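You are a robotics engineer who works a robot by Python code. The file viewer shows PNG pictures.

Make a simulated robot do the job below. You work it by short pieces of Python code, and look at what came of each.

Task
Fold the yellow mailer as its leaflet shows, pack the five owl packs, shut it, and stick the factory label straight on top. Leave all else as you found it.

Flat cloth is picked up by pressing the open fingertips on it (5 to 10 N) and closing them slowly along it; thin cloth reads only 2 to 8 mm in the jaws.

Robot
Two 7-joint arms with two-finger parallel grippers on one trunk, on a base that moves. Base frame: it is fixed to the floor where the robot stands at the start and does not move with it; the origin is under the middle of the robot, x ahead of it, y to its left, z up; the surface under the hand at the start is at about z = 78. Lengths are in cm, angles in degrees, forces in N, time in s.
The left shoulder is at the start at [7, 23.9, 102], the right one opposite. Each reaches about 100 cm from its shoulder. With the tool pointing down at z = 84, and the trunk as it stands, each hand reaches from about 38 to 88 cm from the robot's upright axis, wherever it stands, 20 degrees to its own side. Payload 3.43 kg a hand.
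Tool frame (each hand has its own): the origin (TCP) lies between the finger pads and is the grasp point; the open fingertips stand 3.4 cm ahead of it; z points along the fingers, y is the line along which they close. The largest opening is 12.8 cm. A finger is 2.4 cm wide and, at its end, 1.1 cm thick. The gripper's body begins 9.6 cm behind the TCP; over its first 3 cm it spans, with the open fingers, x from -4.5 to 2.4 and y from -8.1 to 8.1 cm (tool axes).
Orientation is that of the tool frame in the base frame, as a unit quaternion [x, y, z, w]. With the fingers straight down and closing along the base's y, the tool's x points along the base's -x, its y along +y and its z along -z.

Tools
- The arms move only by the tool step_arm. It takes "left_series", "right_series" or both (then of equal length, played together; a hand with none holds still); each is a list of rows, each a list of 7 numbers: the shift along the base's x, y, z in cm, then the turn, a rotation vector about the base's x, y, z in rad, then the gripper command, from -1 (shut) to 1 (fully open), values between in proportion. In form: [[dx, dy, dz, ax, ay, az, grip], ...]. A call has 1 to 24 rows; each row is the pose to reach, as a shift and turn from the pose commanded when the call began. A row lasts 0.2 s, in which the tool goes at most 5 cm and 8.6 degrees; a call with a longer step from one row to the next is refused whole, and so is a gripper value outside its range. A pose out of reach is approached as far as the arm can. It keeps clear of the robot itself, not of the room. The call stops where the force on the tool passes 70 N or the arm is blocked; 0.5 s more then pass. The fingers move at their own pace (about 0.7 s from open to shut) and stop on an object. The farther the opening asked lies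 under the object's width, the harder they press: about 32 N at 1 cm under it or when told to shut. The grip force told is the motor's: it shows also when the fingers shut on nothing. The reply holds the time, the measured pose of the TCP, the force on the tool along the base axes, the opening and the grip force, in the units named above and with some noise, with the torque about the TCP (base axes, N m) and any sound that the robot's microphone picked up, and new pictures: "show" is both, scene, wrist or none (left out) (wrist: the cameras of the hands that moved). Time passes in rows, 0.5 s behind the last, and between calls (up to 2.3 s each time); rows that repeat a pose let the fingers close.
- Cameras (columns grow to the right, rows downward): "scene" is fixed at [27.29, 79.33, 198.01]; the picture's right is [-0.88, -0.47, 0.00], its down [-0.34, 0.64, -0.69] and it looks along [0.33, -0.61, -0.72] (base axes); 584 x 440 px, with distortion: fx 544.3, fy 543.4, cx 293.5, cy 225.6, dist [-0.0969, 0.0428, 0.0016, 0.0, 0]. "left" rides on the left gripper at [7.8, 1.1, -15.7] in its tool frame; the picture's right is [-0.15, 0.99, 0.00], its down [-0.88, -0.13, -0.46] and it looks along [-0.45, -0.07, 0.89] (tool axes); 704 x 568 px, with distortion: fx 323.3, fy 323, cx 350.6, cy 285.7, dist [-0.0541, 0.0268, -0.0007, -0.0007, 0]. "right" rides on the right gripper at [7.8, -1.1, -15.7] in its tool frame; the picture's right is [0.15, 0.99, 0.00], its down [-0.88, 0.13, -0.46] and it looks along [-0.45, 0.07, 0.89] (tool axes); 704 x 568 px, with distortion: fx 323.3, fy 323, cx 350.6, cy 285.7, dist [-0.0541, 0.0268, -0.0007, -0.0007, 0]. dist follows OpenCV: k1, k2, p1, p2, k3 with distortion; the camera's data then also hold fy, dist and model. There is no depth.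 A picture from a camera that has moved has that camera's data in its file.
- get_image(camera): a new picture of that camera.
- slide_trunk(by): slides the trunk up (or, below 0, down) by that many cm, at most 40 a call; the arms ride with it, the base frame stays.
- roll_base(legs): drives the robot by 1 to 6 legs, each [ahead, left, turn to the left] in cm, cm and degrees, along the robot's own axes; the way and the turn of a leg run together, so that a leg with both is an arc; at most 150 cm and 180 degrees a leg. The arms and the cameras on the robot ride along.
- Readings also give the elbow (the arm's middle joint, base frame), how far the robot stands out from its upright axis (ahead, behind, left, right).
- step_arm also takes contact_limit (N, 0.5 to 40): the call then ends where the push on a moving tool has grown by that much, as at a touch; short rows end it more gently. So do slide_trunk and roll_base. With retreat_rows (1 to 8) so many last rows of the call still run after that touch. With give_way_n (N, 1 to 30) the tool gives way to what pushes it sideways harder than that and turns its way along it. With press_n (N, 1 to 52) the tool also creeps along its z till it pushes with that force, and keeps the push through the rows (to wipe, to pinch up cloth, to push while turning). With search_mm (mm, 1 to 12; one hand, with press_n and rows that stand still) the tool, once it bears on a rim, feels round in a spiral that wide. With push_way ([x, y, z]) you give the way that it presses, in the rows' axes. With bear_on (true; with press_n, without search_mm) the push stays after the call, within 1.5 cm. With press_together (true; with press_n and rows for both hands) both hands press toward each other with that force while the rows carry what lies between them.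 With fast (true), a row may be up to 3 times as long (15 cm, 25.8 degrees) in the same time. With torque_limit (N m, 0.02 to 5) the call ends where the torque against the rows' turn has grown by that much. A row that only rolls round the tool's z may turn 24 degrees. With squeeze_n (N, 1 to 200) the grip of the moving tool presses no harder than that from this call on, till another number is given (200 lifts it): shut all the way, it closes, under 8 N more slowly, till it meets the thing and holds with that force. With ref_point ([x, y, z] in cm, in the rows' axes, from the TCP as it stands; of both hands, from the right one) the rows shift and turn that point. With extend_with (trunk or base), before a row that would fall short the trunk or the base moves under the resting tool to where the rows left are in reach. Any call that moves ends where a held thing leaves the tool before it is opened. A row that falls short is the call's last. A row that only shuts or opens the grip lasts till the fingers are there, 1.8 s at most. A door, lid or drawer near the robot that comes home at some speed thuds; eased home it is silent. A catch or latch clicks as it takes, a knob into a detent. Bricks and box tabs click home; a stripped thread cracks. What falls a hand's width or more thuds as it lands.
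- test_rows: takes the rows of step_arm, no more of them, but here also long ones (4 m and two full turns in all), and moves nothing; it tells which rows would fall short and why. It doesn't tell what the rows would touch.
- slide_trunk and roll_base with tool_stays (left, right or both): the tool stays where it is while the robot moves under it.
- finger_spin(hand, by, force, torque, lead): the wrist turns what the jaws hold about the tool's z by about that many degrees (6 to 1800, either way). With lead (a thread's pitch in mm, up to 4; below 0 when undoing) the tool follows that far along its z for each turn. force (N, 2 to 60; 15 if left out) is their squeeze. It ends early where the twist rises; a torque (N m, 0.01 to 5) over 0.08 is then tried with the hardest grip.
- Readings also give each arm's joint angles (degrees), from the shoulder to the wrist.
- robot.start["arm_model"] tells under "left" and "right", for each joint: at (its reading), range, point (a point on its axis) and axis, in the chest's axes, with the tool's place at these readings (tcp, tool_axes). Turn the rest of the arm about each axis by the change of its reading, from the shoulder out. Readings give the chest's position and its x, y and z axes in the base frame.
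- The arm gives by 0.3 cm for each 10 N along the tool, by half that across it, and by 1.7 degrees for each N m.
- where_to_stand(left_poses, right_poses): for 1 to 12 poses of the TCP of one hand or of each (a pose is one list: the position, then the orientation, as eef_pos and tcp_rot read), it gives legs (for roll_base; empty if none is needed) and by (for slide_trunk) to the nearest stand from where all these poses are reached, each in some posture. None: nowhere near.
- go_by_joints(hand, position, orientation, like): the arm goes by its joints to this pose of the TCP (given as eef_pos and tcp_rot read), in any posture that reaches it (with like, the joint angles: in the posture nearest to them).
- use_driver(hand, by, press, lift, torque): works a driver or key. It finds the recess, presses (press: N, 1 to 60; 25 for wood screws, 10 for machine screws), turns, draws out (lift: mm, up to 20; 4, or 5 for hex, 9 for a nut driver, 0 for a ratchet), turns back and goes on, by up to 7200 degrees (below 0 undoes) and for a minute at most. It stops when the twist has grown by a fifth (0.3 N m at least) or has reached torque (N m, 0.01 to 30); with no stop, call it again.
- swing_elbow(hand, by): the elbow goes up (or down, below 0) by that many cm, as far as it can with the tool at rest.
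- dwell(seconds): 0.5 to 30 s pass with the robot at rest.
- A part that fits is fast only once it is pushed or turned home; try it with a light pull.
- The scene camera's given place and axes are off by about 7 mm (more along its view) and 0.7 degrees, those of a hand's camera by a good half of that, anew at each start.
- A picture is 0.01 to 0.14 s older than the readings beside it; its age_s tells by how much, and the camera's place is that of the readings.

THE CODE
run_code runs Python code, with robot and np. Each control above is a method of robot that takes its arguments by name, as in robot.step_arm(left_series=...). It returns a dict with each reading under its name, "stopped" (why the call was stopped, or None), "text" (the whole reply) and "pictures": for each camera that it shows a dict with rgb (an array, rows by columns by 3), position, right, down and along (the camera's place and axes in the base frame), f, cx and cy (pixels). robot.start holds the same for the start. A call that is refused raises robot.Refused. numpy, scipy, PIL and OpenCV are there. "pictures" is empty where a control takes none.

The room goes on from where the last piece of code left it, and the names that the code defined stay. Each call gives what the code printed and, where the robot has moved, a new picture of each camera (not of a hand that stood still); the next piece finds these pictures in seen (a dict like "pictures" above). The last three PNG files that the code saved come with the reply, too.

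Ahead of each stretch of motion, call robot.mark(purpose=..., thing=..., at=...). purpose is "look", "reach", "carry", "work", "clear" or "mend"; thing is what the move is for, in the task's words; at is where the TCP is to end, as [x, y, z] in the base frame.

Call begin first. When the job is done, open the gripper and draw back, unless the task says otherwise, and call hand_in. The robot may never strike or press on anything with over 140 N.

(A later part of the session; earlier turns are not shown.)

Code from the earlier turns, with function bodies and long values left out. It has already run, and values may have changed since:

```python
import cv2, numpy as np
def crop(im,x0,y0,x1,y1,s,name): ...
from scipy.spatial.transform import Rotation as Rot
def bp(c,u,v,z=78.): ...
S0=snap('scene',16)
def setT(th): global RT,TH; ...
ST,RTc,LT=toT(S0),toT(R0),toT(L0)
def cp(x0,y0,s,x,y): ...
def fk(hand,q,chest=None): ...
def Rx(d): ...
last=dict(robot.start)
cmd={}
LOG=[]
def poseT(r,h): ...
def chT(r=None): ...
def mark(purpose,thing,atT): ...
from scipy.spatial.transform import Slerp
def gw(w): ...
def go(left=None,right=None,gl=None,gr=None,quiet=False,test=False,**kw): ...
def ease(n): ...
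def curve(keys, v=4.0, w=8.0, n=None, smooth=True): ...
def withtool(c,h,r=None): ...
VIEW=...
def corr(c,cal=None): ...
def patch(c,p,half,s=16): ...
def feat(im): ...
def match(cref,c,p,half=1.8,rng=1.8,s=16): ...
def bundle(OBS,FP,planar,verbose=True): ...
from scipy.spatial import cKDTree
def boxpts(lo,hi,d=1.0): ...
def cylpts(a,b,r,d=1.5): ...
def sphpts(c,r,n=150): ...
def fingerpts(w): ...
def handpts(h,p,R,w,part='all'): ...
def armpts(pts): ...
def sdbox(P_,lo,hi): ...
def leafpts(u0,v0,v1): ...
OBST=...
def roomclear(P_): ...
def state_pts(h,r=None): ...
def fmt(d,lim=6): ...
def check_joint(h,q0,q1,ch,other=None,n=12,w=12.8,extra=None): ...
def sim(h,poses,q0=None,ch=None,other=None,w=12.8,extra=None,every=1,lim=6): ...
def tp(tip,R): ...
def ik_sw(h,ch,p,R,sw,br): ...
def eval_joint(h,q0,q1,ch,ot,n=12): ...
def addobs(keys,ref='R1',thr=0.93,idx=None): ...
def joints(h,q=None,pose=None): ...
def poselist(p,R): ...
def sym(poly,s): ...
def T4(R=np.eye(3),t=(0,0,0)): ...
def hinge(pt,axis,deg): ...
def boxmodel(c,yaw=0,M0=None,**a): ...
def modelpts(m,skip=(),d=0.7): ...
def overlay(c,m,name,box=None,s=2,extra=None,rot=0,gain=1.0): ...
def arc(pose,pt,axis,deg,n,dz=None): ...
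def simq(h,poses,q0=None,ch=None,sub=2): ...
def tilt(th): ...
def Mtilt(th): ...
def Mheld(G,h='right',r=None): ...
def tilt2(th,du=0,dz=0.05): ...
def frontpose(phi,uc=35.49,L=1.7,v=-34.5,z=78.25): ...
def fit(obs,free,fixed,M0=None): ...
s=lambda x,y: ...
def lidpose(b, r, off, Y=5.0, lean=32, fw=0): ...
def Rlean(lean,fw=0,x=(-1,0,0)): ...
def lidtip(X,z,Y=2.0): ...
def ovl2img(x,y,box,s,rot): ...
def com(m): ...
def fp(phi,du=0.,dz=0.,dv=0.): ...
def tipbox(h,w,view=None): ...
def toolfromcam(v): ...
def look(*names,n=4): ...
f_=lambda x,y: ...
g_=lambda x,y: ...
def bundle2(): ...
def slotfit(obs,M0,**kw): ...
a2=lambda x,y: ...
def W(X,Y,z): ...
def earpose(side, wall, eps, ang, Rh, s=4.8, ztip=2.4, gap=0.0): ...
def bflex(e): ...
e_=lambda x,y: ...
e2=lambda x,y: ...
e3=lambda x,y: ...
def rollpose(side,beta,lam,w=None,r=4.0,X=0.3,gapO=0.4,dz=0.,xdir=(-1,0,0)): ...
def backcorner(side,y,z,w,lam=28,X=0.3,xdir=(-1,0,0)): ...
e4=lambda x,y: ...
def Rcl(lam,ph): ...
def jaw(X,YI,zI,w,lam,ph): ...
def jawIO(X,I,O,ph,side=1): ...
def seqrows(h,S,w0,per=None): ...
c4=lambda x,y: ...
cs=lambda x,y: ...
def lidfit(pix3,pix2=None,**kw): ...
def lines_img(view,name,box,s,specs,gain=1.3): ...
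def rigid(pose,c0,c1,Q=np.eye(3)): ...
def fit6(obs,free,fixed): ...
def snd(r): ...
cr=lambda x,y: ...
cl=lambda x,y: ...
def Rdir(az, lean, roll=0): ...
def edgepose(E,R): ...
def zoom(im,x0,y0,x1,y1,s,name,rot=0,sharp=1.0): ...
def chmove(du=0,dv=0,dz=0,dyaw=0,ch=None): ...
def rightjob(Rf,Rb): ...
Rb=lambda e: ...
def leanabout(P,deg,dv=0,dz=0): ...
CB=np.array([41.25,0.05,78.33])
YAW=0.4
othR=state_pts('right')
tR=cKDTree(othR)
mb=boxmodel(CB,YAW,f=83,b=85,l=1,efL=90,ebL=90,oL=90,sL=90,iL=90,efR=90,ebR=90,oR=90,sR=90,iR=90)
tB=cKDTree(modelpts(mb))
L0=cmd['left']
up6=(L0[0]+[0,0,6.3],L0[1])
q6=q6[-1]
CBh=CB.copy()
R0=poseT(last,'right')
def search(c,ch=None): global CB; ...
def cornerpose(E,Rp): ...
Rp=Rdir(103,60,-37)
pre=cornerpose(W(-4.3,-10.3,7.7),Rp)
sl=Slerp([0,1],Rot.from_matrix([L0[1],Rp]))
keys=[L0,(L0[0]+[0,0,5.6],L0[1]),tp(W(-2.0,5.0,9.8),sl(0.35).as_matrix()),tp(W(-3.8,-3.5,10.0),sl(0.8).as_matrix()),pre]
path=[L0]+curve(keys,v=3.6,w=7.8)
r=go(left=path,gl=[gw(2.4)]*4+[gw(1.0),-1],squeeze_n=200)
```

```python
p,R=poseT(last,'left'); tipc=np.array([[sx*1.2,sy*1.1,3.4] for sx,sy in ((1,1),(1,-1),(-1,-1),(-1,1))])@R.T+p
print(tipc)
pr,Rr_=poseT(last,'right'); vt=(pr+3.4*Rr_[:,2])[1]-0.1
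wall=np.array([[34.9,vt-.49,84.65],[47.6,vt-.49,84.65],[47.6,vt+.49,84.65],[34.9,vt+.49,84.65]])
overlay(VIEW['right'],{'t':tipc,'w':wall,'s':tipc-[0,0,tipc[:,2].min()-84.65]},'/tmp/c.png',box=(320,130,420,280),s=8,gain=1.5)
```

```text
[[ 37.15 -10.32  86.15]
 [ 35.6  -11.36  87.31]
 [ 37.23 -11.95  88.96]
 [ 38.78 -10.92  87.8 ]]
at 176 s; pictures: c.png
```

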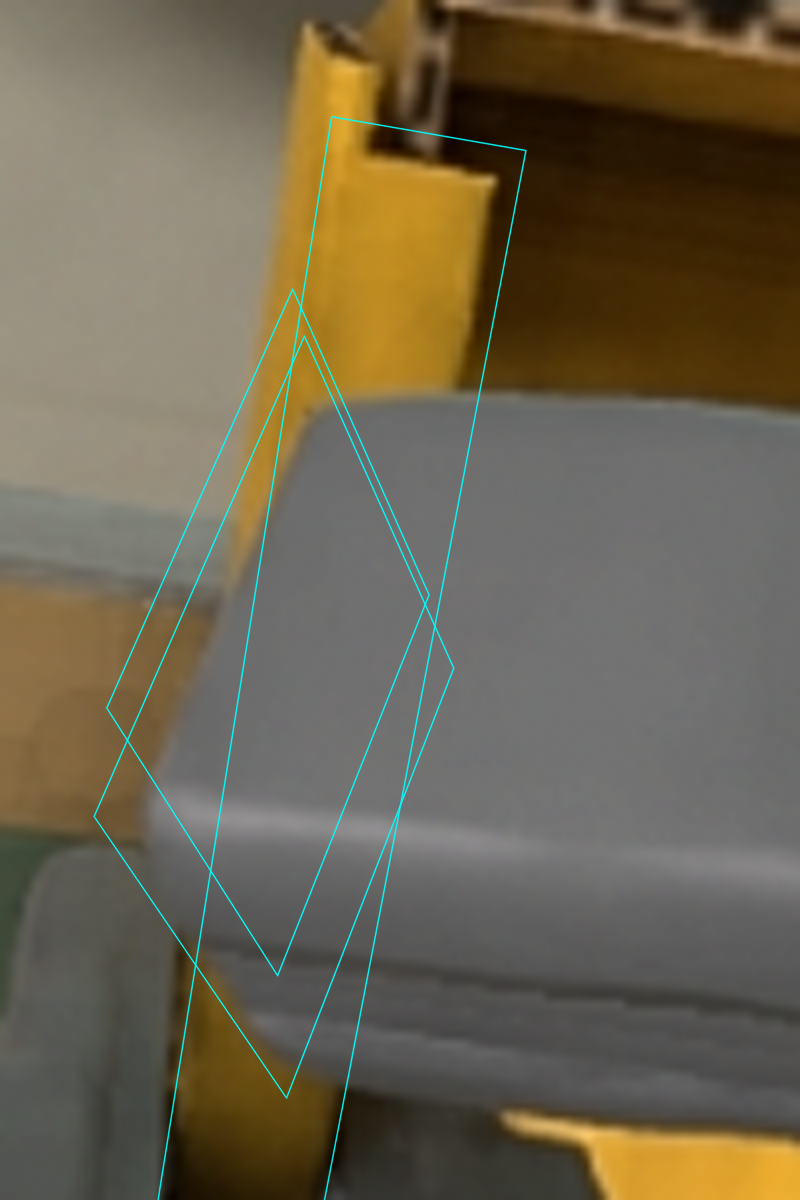

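```python
P0=cmd['left']
rows=[(P0[0]+[du_,dv_,-dz_],P0[1]) for du_,dv_,dz_ in ((0.35,-0.5,0.6),(0.5,-0.65,1.2),(0.5,-0.65,1.65),(0.5,-0.65,2.05),(0.5,-0.65,2.4),(0.5,-0.65,2.7))]
mark('work','yellow mailer: press the right tabs home',rows[-1][0])
r=go(left=rows,gl=-1); snd(r)
look('scene','left','right',n=6)
crop(np.clip(VIEW['right']['rgb']*1.6,0,255).astype(np.uint8),260,100,470,400,4,'/tmp/c.png')
zoom(np.clip(VIEW['left']['rgb']*2.0,0,255).astype(np.uint8),320,160,530,340,5,'/tmp/b.png',2,0.5)
```

```text
t 177.3 stopped: None {"left joints allow a turn about the tool's z of": [30.0, -220.0], 'stops so far': 1}
  left tip [ 37.66 -11.68  85.59] z [ 0.19 -0.86 -0.48] F [-3.92  3.8  20.9 ] M [-0.35 -0.04 -0.05] w 0.0 24.6 el [ 23.14  42.42 108.65] q [   8   33  -63  104 -153   17 -149]
  right tip [ 41.67 -10.5   79.5 ] z [-0.    0.02 -1.  ] F [ 2.34 -2.09  2.8 ] M [ 0.09 -0.    0.06] w 0.96 5.0 el [ 11.17 -25.94 104.16] q [ 12   3 -40  92  12 -99  26]
SOUND: []
at 177 s; pictures: scene, left, c.png, b.png
```

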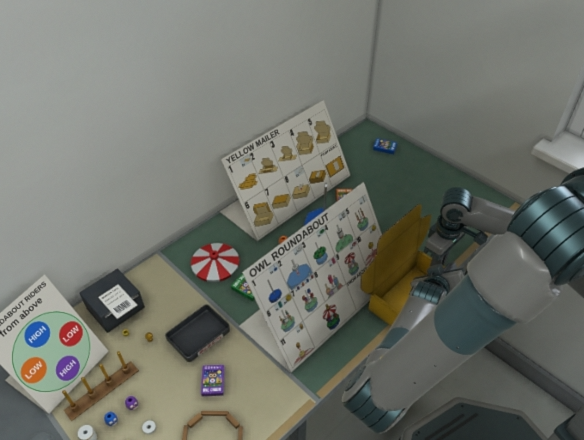

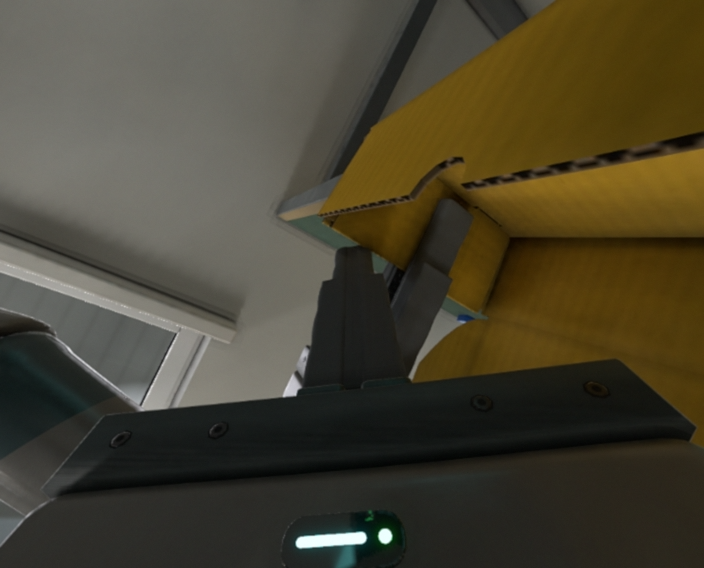

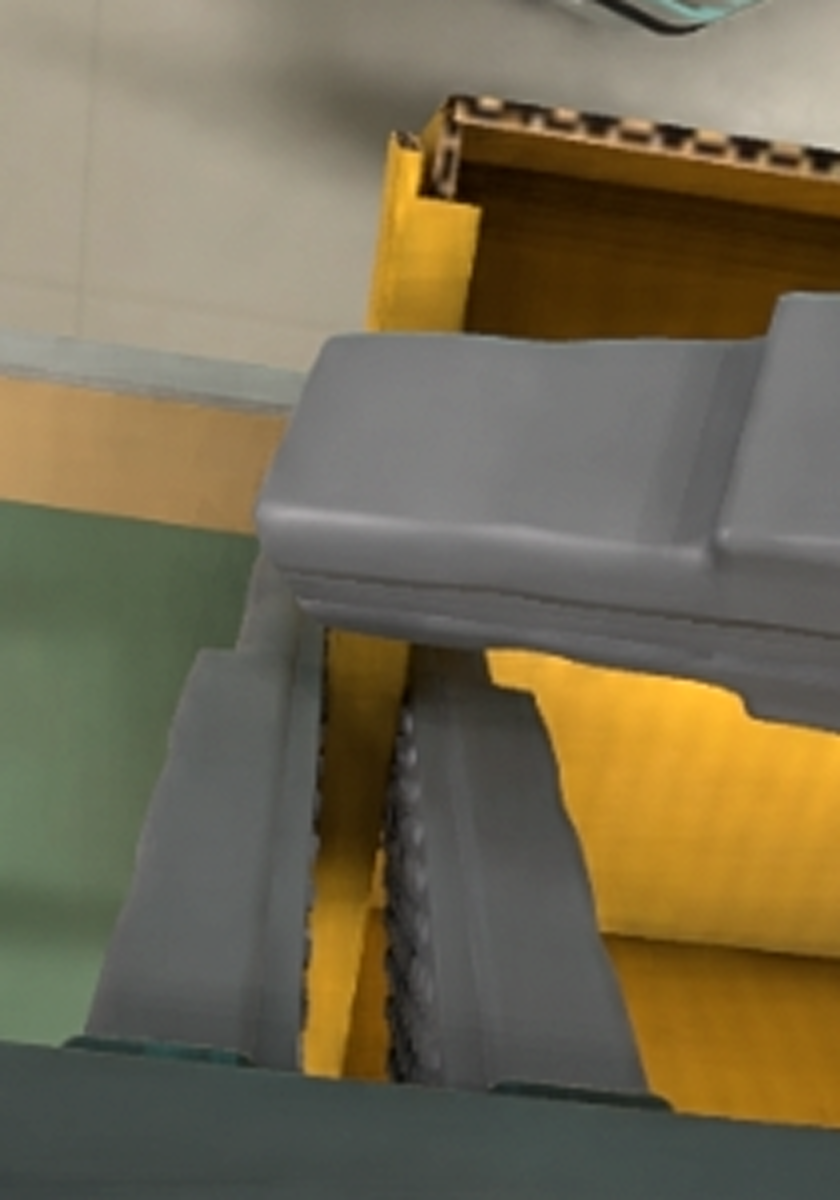

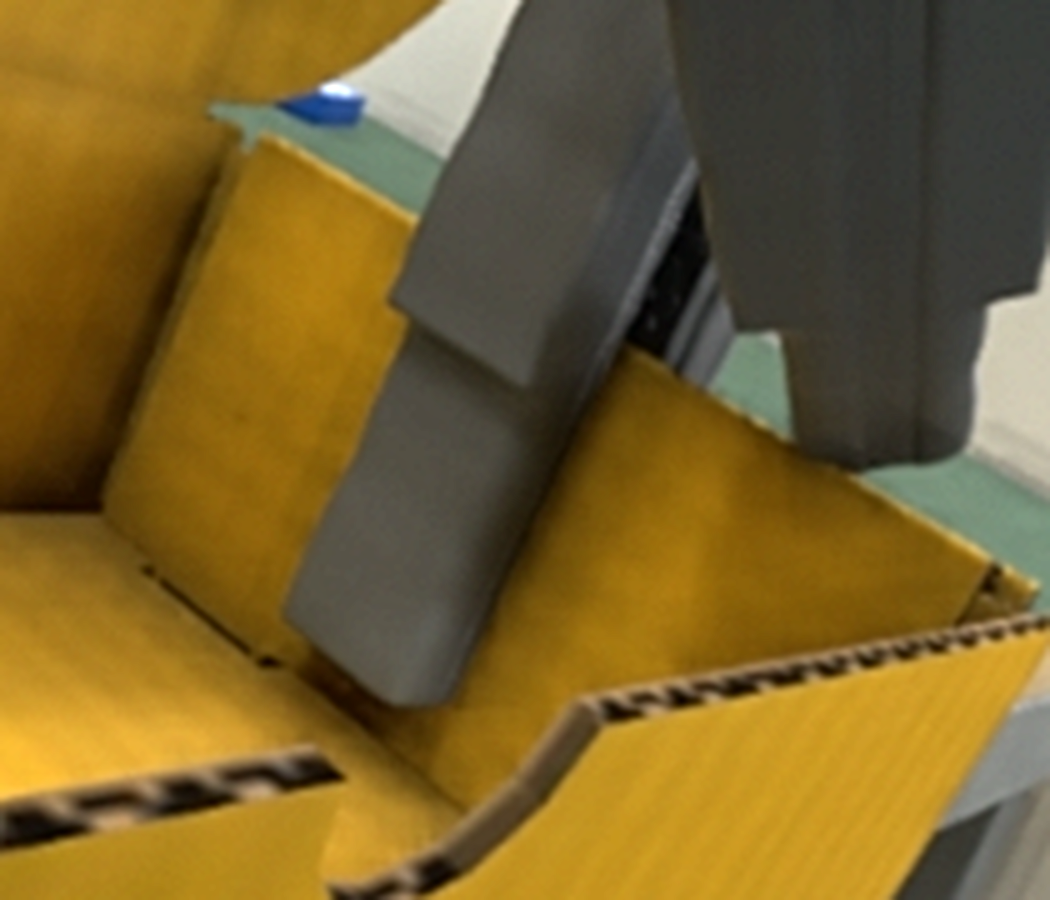

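```python
import inspect
look('scene','left','right')
from PIL import Image
Image.fromarray(VIEW['left']['rgb'].astype('uint8')).save('l.png')
Image.fromarray(VIEW['right']['rgb'].astype('uint8')).save('r.png')
Image.fromarray(VIEW['scene']['rgb'].astype('uint8')).resize((1168,880),Image.LANCZOS).save('s.png')
```

```text
at 177 s; pictures: l.png, r.png, s.png
```

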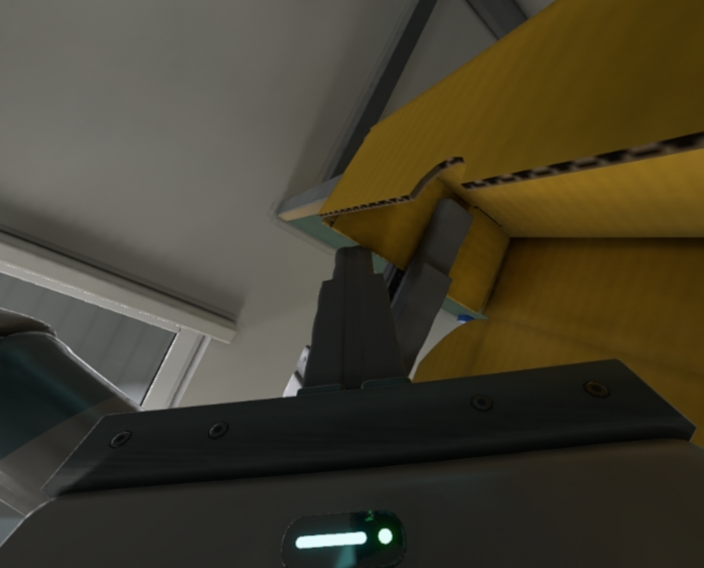

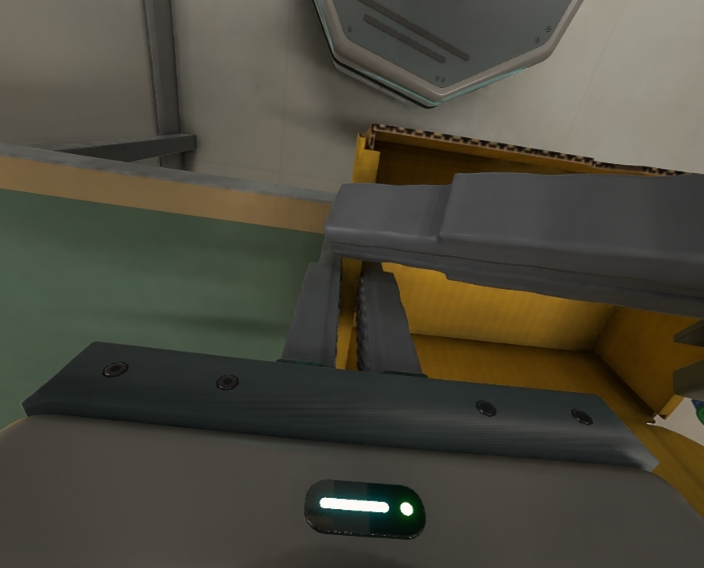

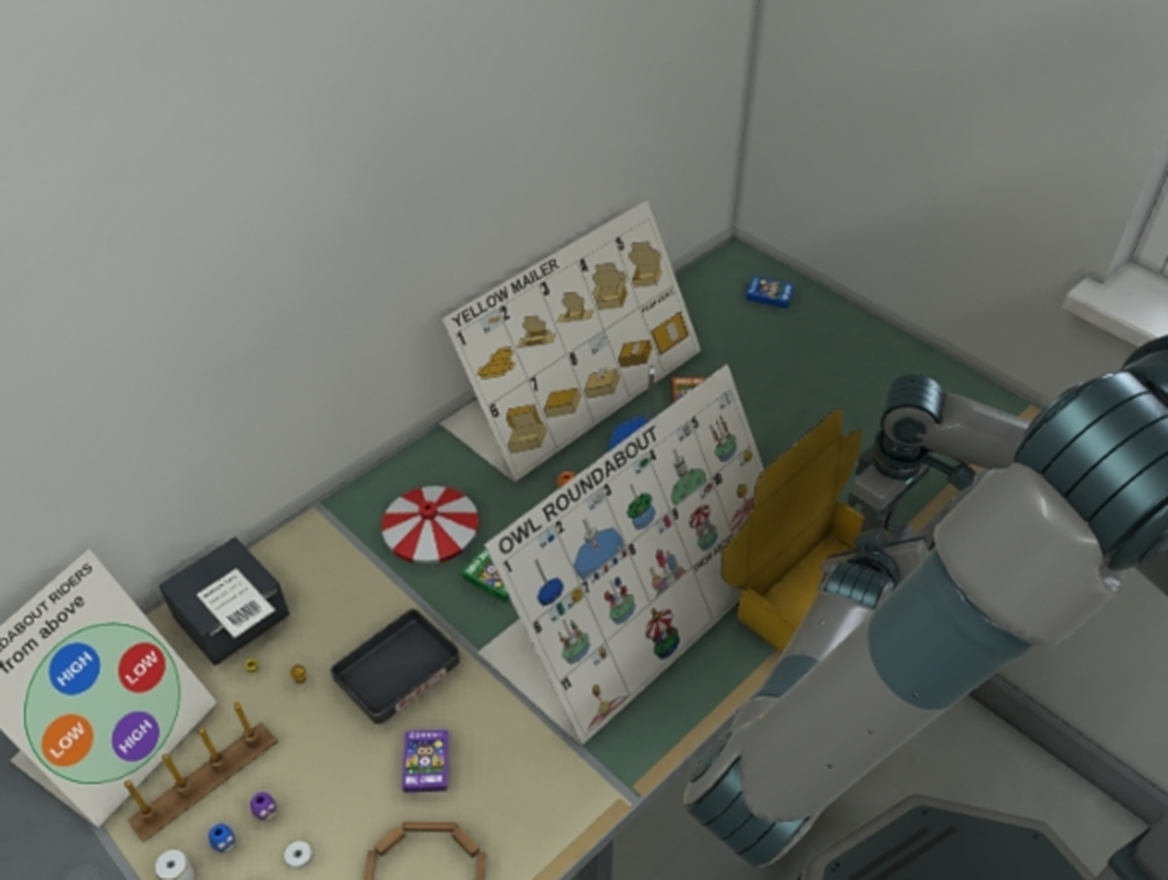

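```python
for r in LOG[-26:]:
    s='t%.1f '%r['clock']
    for h in ('left','right'):
        if h+'_eef_pos' in r:
            p,R=poseT(r,h); s+=f" | {h[0]} tip {np.round(p+3.4*R[:,2],2)} z {np.round(R[:,2],2)} F {np.round(RT.T@np.array(r[h+'_contact_force']),1)} w {r[h+'_gripper_width']} {r[h+'_grip_force']}"
    print(s, r['stopped'], [l for l in r['text'].split('\n') if 'heard' in l])
zoom(VIEW['right']['rgb'],290,100,470,380,4,'r.png')
zoom(VIEW['left']['rgb'],280,130,540,340,4,'l.png')
```

```text
t115.8  | l tip [ 32.26 -21.35  82.16] z [ 0.   -0.46 -0.89] F [1.  1.7 1.5] w 6.22 0.1 | r tip [ 25.26 -34.82  76.81] z [ 0.05  0.   -1.  ] F [-15.2   2.2  -0.7] w 0.25 32.5 None []
t118.0  | l tip [ 32.22 -21.5   78.27] z [ 0.   -0.18 -0.98] F [ 0.5 -3.8  0.1] w 3.92 1.9 | r tip [ 25.16 -34.71  76.77] z [ 0.04 -0.   -1.  ] F [-16.1   2.8  -0.5] w 0.25 32.1 None []
t119.7  | l tip [ 32.23 -21.    77.52] z [-0.   -0.02 -1.  ] F [ 0.  -1.4  0.5] w 1.84 11.4 | r tip [ 25.26 -34.56  76.71] z [ 0.04 -0.   -1.  ] F [-4.8 -0.6  0.9] w 0.25 32.0 stopped in row 5 (left hand): the force on the tool changed by as much as was asked; the commanded pose now lies on the row's line, as far along as the tool got []
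t121.5  | l tip [ 32.27 -20.6   77.66] z [ 0.  0. -1.] F [-0.7  1.3 -1.5] w 1.05 25.0 | r tip [ 25.25 -34.55  76.75] z [ 0.04  0.01 -1.  ] F [-4.  -1.3  1.6] w 0.25 31.7 None []
t124.8  | l tip [ 41.86 -20.68  81.08] z [ 0.01  0.   -1.  ] F [ 0.   4.3 -1.4] w 0.79 30.7 | r tip [ 34.9  -34.84  80.2 ] z [ 0.04 -0.   -1.  ] F [-0.3 -3.8  0.8] w 0.25 32.6 None []
t126.4  | l tip [ 42.15 -20.57  80.73] z [ 0.  0. -1.] F [ 2.5  3.2 25.5] w 0.88 18.7 | r tip [ 34.78 -34.77  80.03] z [ 0.03  0.   -1.  ] F [ 2.6 -1.   3.7] w 0.29 17.0 None []
t127.8  | l tip [ 41.83 -21.41  80.69] z [-0.  0. -1.] F [ 0.2  3.4 -0.5] w 2.48 2.1 | r tip [ 34.88 -34.73  80.08] z [ 0.05  0.   -1.  ] F [ 0.2 -1.3  3.1] w 0.26 32.2 None []
t130.6  | l tip [ 41.91 -20.58  79.77] z [ 0.01 -0.   -1.  ] F [-3.1 10.7 40.3] w 0.86 27.8 | r tip [ 34.71 -34.71  80.06] z [ 0.04 -0.   -1.  ] F [ 0.5 -5.3  5.5] w 0.24 31.7 None []
t131.4  | l tip [ 41.89 -20.55  79.77] z [ 0.01  0.   -1.  ] F [ 0.7 -1.8  2.3] w 0.85 26.7 | r tip [ 34.87 -34.77  80.01] z [ 0.05  0.   -1.  ] F [ 0.1 -1.3  4.9] w 0.24 31.7 None []
t136.7  | l tip [ 41.88 -20.41  79.69] z [ 0.  0. -1.] F [ 1.5 -1.5  3.8] w 0.85 26.6 | r tip [ 37.88 -20.7   86.89] z [ 0.5   0.68 -0.53] F [-0.7 -0.7  0.5] w 0.03 23.5 None []
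t138.8  | l tip [ 41.74 -20.43  79.67] z [ 0.   -0.01 -1.  ] F [-1.   0.3  2. ] w 0.86 14.1 | r tip [ 38.25 -20.39  85.59] z [ 0.51  0.68 -0.52] F [ 0.1 -3.9  4.6] w 0.03 23.8 stopped in row 7 (right hand): the force on the tool changed by as much as was asked; the commanded pose now lies on the row's line, as far along as the tool got []
t141.0  | l tip [ 41.82 -20.57  79.81] z [ 0.01 -0.01 -1.  ] F [0.1 0.6 0. ] w 1.18 1.2 | r tip [ 38.   -20.42  85.52] z [ 0.51  0.69 -0.51] F [-3.1 -3.9 28. ] w 0.03 23.8 None []
t142.4  | l tip [ 41.8  -20.41  79.76] z [ 0. -0. -1.] F [-0.1  2.9 -0.3] w 0.89 18.3 | r tip [ 38.23 -20.41  85.58] z [ 0.51  0.69 -0.51] F [-4.4 -5.8 24.9] w 0.03 24.3 None []
t144.8  | l tip [ 41.82 -20.49  79.91] z [ 0.01 -0.01 -1.  ] F [0.6 1.1 0.1] w 1.0 5.1 | r tip [ 37.97 -20.58  85.33] z [ 0.51  0.7  -0.5 ] F [-7.5 -4.4 36.5] w 0.03 23.6 None ['heard: click, click']
t148.7  | l tip [41.47 10.53 79.88] z [ 0.   -0.01 -1.  ] F [ 0.4  0.  -0.4] w 0.93 21.2 | r tip [ 30.69 -14.47  80.73] z [-0.01  0.48 -0.88] F [ 0.2 -0.3 -1.1] w 0.03 24.1 None []
t151.8  | l tip [41.42 10.42 79.78] z [ 0.01 -0.01 -1.  ] F [-0.5  0.2  0.6] w 0.93 21.4 | r tip [36.52 -5.53 80.76] z [-0.01  0.48 -0.88] F [ 0.8  0.5 -0.3] w 0.03 23.6 None []
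t154.9  | l tip [41.4  10.43 79.78] z [ 0.01 -0.01 -1.  ] F [-0.7  0.5 -0.8] w 0.93 21.4 | r tip [ 51.58 -14.53  80.9 ] z [-0.01  0.67 -0.74] F [-0.2  0.  -1.2] w 0.03 23.9 None []
t157.4  | l tip [41.47 10.44 79.78] z [ 0.01 -0.01 -1.  ] F [ 0.4 -0.3 -0.5] w 0.93 21.3 | r tip [45.89 -5.42 80.91] z [ 0.25  0.51 -0.82] F [0.1 0.1 0.2] w 0.03 23.6 None []
t159.7  | l tip [41.43 10.41 79.78] z [ 0.01 -0.01 -1.  ] F [-0.5 -1.1 -1.5] w 0.93 21.6 | r tip [ 36.2  -25.69  78.53] z [-0.01  0.47 -0.88] F [-0.5 -0.2  0. ] w 0.03 23.9 None []
t163.7  | l tip [41.36 10.56 79.92] z [ 0.   -0.01 -1.  ] F [ 1.1  3.3 -0.2] w 0.94 21.5 | r tip [41.48 -9.47 85.48] z [-0.01  0.46 -0.89] F [-0.4 -3.3  2.2] w 5.93 0.0 None []
t166.0  | l tip [41.4  10.71 79.85] z [ 0.   -0.01 -1.  ] F [0.7 4.5 0. ] w 0.93 21.4 | r tip [41.65 -9.37 82.47] z [-0.02  0.27 -0.96] F [-1.  -4.5 -1. ] w 2.82 5.7 stopped in row 6 (right hand): the force on the tool changed by as much as was asked; the commanded pose now lies on the row's line, as far along as the tool got []
t167.6  | l tip [41.37 10.73 79.86] z [ 0.   -0.01 -1.  ] F [-0.5 -1.4 -1.5] w 0.93 21.8 | r tip [ 41.56 -10.03  80.79] z [ 0.01  0.02 -1.  ] F [ 0.6 -0.1  2.1] w 1.87 18.4 None []
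t169.6  | l tip [41.31 10.47 79.75] z [-0.01 -0.01 -1.  ] F [ 1.  -2.9 -1.5] w 0.94 21.9 | r tip [ 41.76 -10.22  80.68] z [-0.    0.02 -1.  ] F [-4.8  2.3 18.4] w 1.24 11.4 None []
t171.9  | l tip [41.37 10.51 79.8 ] z [ 0.   -0.01 -1.  ] F [ 1.  -3.1 -0.5] w 0.93 21.4 | r tip [ 41.58 -10.41  79.75] z [-0.    0.02 -1.  ] F [-0.9  3.6  8.4] w 1.0 5.5 None []
t175.7  | l tip [ 37.19 -11.14  87.56] z [ 0.19 -0.85 -0.5 ] F [ 0.1 -0.7 -0.1] w 0.0 24.8 | r tip [ 41.64 -10.65  79.49] z [-0.    0.02 -1.  ] F [-0.1  0.5  3.2] w 0.95 3.7 None []
t177.3  | l tip [ 37.66 -11.68  85.59] z [ 0.19 -0.86 -0.48] F [-3.9  3.8 20.9] w 0.0 24.6 | r tip [ 41.67 -10.5   79.5 ] z [-0.    0.02 -1.  ] F [ 2.3 -2.1  2.8] w 0.96 5.0 None []
at 177 s; pictures: r.png, l.png
```

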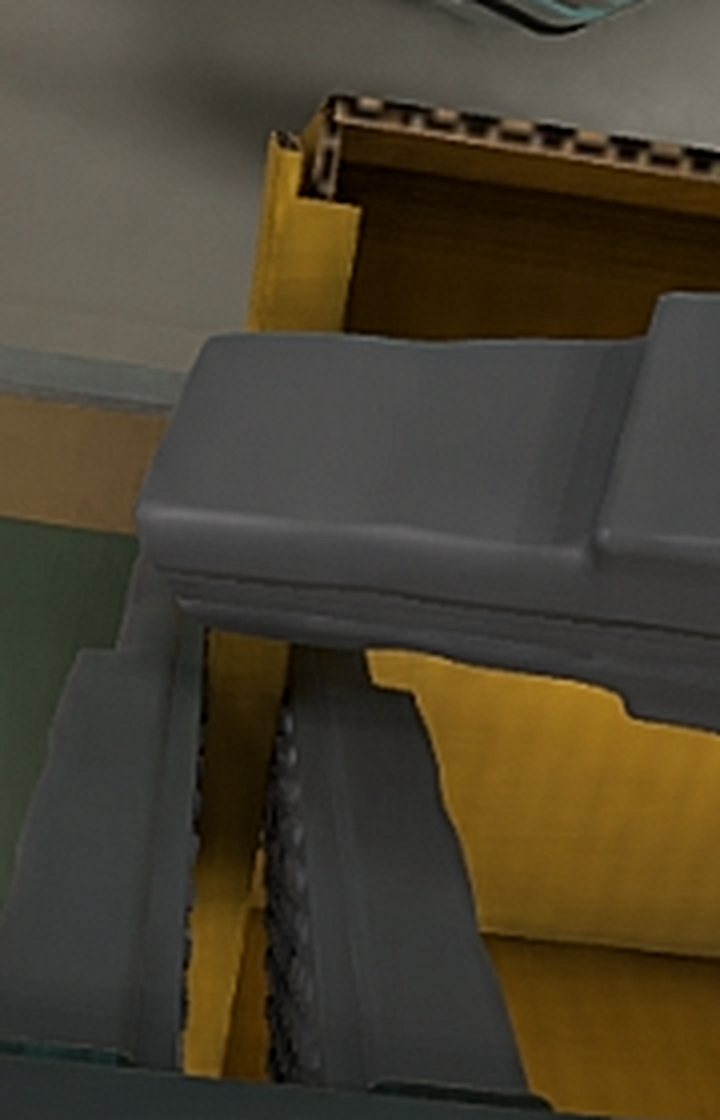

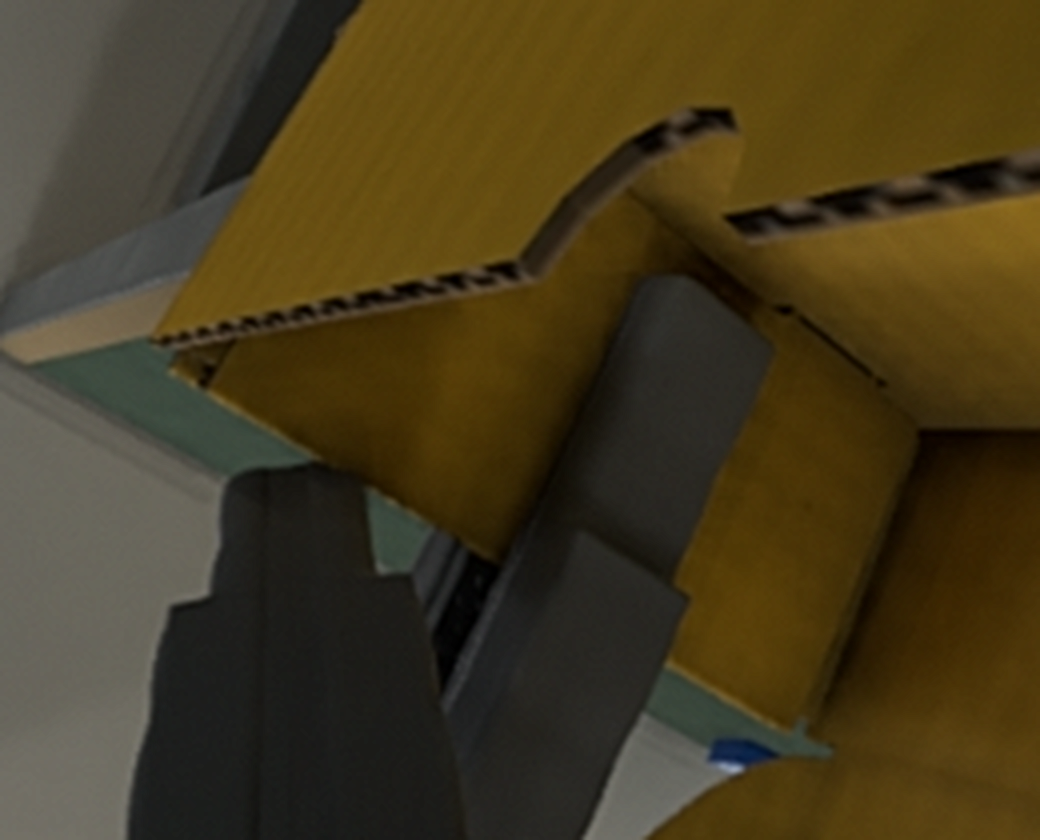

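```python
p,R=cmd['left']; tip=p+3.4*R[:,2]; print(tip)
mark('work','yellow mailer: right inner wall tabs into their slots',p+[0,0.8,-0.4])
rows=[tp(tip+d,R) for d in ([0,0.1,0.9],[0,0.45,1.5],[0,0.8,1.3],[0,0.8,0.7],[0,0.8,0.2],[0,0.8,-0.1],[0,0.8,-0.35],[0,0.8,-0.35])]
r=go(left=rows,right=[cmd['right']],gr=gw(0.88)); snd(r)
```

```text
[ 37.57 -11.77  84.56]
t 179.2 stopped: None {"left joints allow a turn about the tool's z of": [30.0, -230.0], "right joints allow a turn about the tool's z of": [50.0, -270.0], 'heard': 'click, click', 'stops so far': 1}
  left tip [ 37.54 -11.1   85.56] z [ 0.19 -0.86 -0.47] F [-6.36  3.87 22.8 ] M [-0.45  0.1  -0.14] w 0.0 24.9 el [ 23.44  43.27 108.64] q [   8   34  -64  104 -152   15 -149]
  right tip [ 41.53 -10.52  79.48] z [-0.    0.02 -1.  ] F [ 0.59 -2.54  1.3 ] M [0.04 0.08 0.09] w 0.96 4.6 el [ 11.17 -25.94 104.16] q [ 12   3 -40  92  12 -99  26]
SOUND: ['heard: click, click']
at 179 s; pictures: scene, left
```

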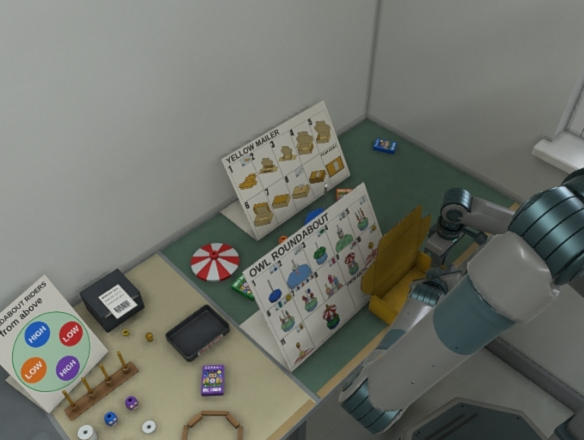

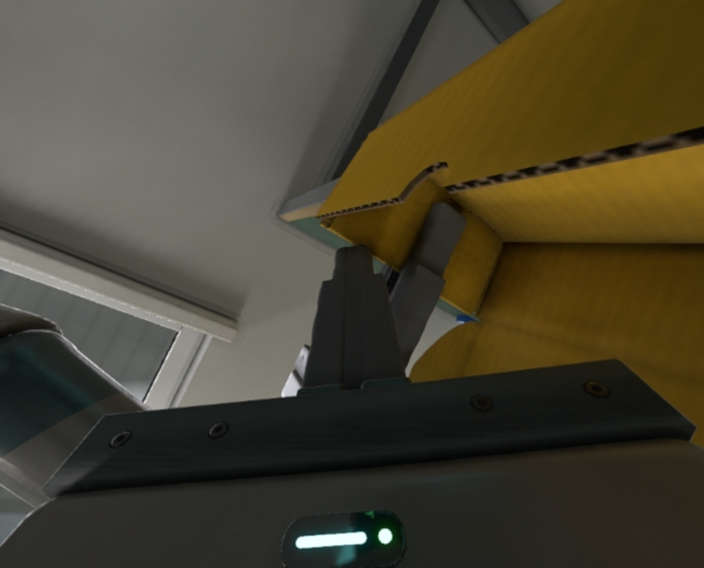

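```python
look('scene',n=24)
S=VIEW['scene']; print(corr(S)['position'], list(OBST), chT())
zoom(S['rgb'],190,352,236,408,16,'a.png',sharp=0.7)
zoom(S['rgb'],180,110,420,320,5,'b.png',sharp=0.7)
zoom(S['rgb'],0,255,260,440,4,'c.png',sharp=0.7)
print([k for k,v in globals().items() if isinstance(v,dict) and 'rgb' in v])
```

```text
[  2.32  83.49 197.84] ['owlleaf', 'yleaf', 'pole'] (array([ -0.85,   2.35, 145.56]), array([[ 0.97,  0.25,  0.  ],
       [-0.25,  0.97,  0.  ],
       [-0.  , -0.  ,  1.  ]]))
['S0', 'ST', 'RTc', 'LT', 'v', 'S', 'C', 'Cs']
at 179 s; pictures: a.png, b.png, c.png
```

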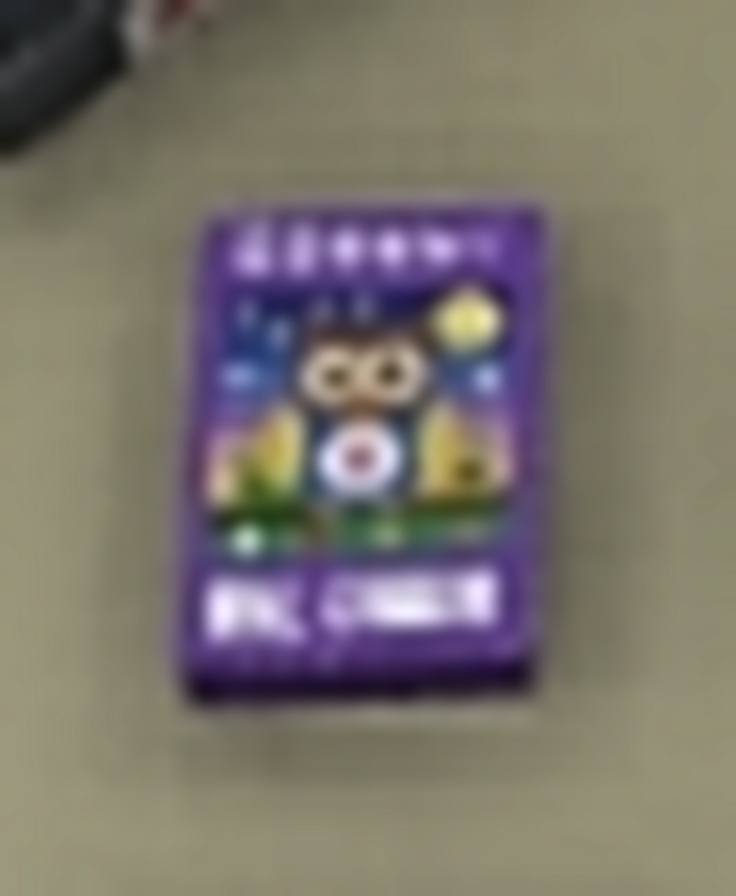

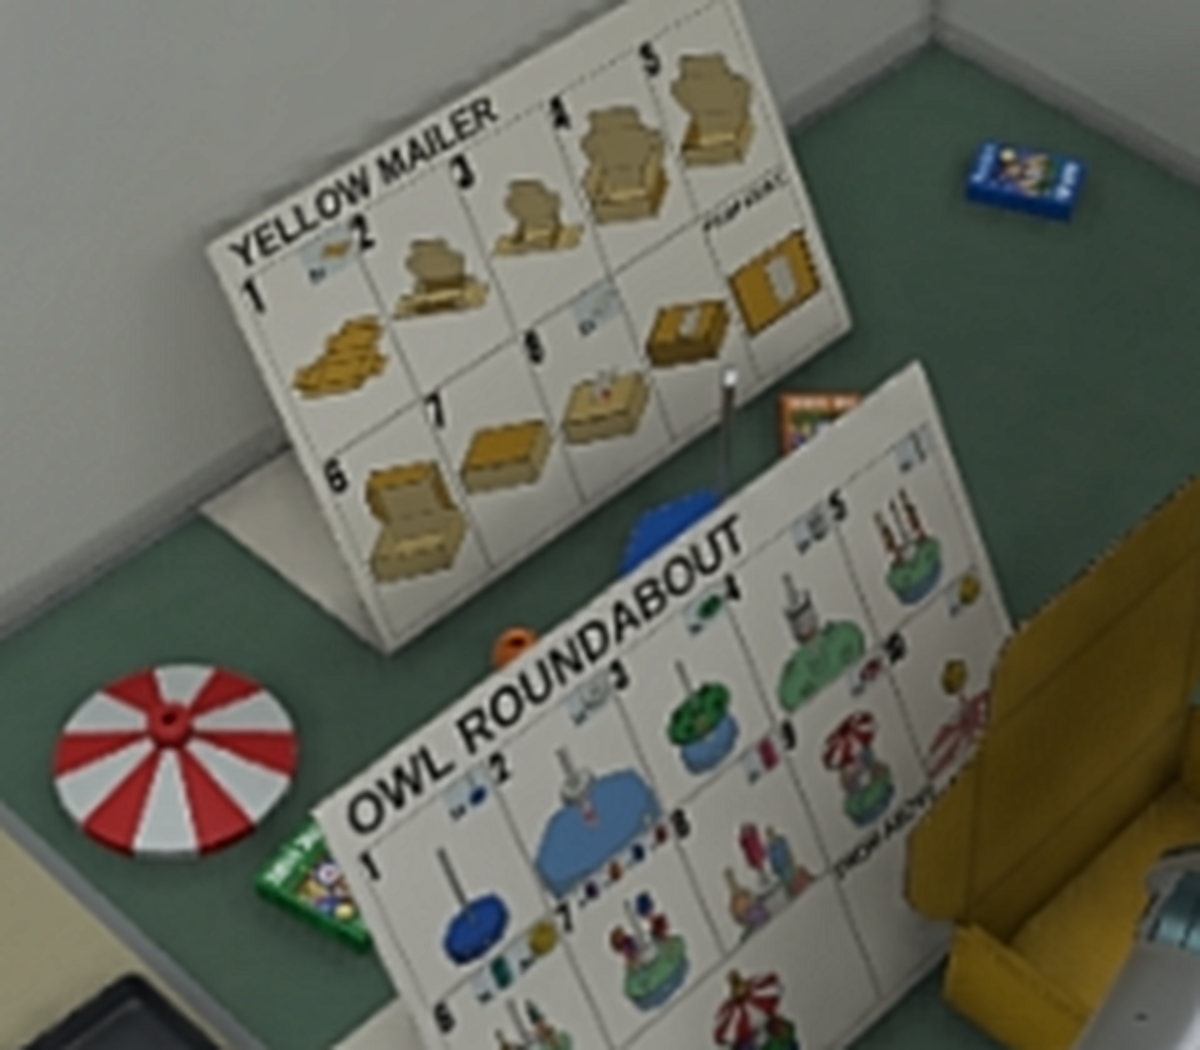

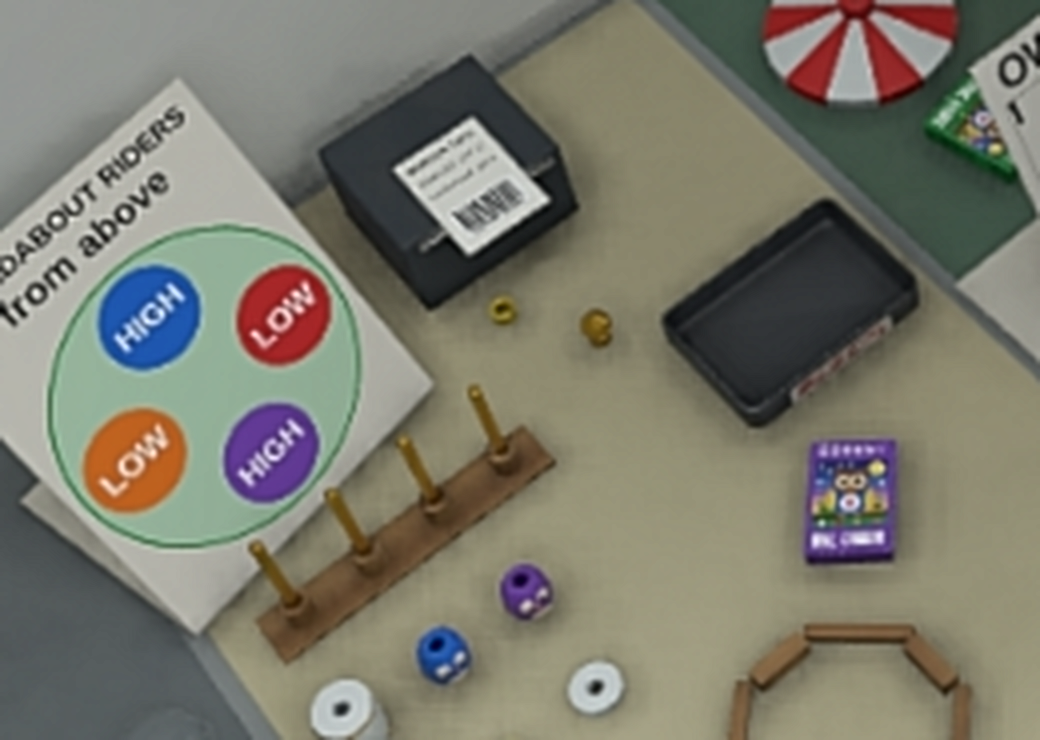

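```python
Sc=corr(S)
for th in (1.3,1.6,2.0):
    P=np.array([bp(Sc,*cp(190,352,16,x,y),z=78.05+th) for x,y in [(203,207),(548,207),(538,655),(180,672)]])
    B=np.array([bp(Sc,*cp(190,352,16,x,y),z=78.05) for x,y in [(535,695),(185,707)]])
    print(th,P.mean(0),[round(np.linalg.norm(P[i]-P[(i+1)%4]),2) for i in range(4)],np.degrees(np.arctan2(*(P[0]+P[1]-P[2]-P[3])[[1,0]])),(B[0]-P[2])[:2],(B[1]-P[3])[:2])
for nm,pts in {'blue':[(982,143),(1088,165),(1072,205),(965,183)]}.items():
    P=np.array([bp(Sc,*cp(180,110,5,x,y),z=78.05+1.6) for x,y in pts]); print(nm,P,P.mean(0),[round(np.linalg.norm(P[i]-P[(i+1)%4]),2) for i in range(4)])
for k in ('LT','RTc','C','Cs','ST'):
    print(k,globals()[k]['position'],globals()[k]['along'],globals()[k]['rgb'].shape)
Image.fromarray(LT['rgb']).resize((1408,1136),Image.LANCZOS).save('a.png')
Image.fromarray(RTc['rgb']).resize((1408,1136),Image.LANCZOS).save('b.png')
Image.fromarray(S0['rgb']).resize((1168,880),Image.LANCZOS).save('c.png')
```

```text
1.3 [60.05 53.31 79.35] [np.float64(5.26), np.float64(7.38), np.float64(5.24), np.float64(7.66)] -40.78531064077776 [0.12 0.12] [0.13 0.01]
1.6 [59.9  53.39 79.65] [np.float64(5.24), np.float64(7.37), np.float64(5.22), np.float64(7.64)] -40.78531064077781 [0.25 0.04] [ 0.27 -0.05]
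2.0 [59.7  53.49 80.05] [np.float64(5.23), np.float64(7.34), np.float64(5.21), np.float64(7.61)] -40.7853106407778 [ 0.43 -0.06] [ 0.46 -0.14]
blue [[ 92.58 -46.93  79.65]
 [ 85.73 -50.4   79.65]
 [ 83.7  -45.97  79.65]
 [ 90.47 -42.47  79.65]] [ 88.12 -46.44  79.65] [np.float64(7.68), np.float64(4.87), np.float64(7.61), np.float64(4.93)]
LT [ 35.94  27.16 120.77] [ 0.45  0.07 -0.89] (568, 704, 3)
RTc [ 44.58 -10.46 123.29] [ 0.41  0.2  -0.89] (568, 704, 3)
C [ 33.84 -19.39  98.45] [ 0.46 -0.07 -0.89] (568, 704, 3)
Cs [  2.32  83.49 197.84] [ 0.49 -0.48 -0.72] (440, 584, 3)
ST [  2.17  83.86 198.01] [ 0.49 -0.48 -0.72] (440, 584, 3)
at 179 s; pictures: a.png, b.png, c.png
```

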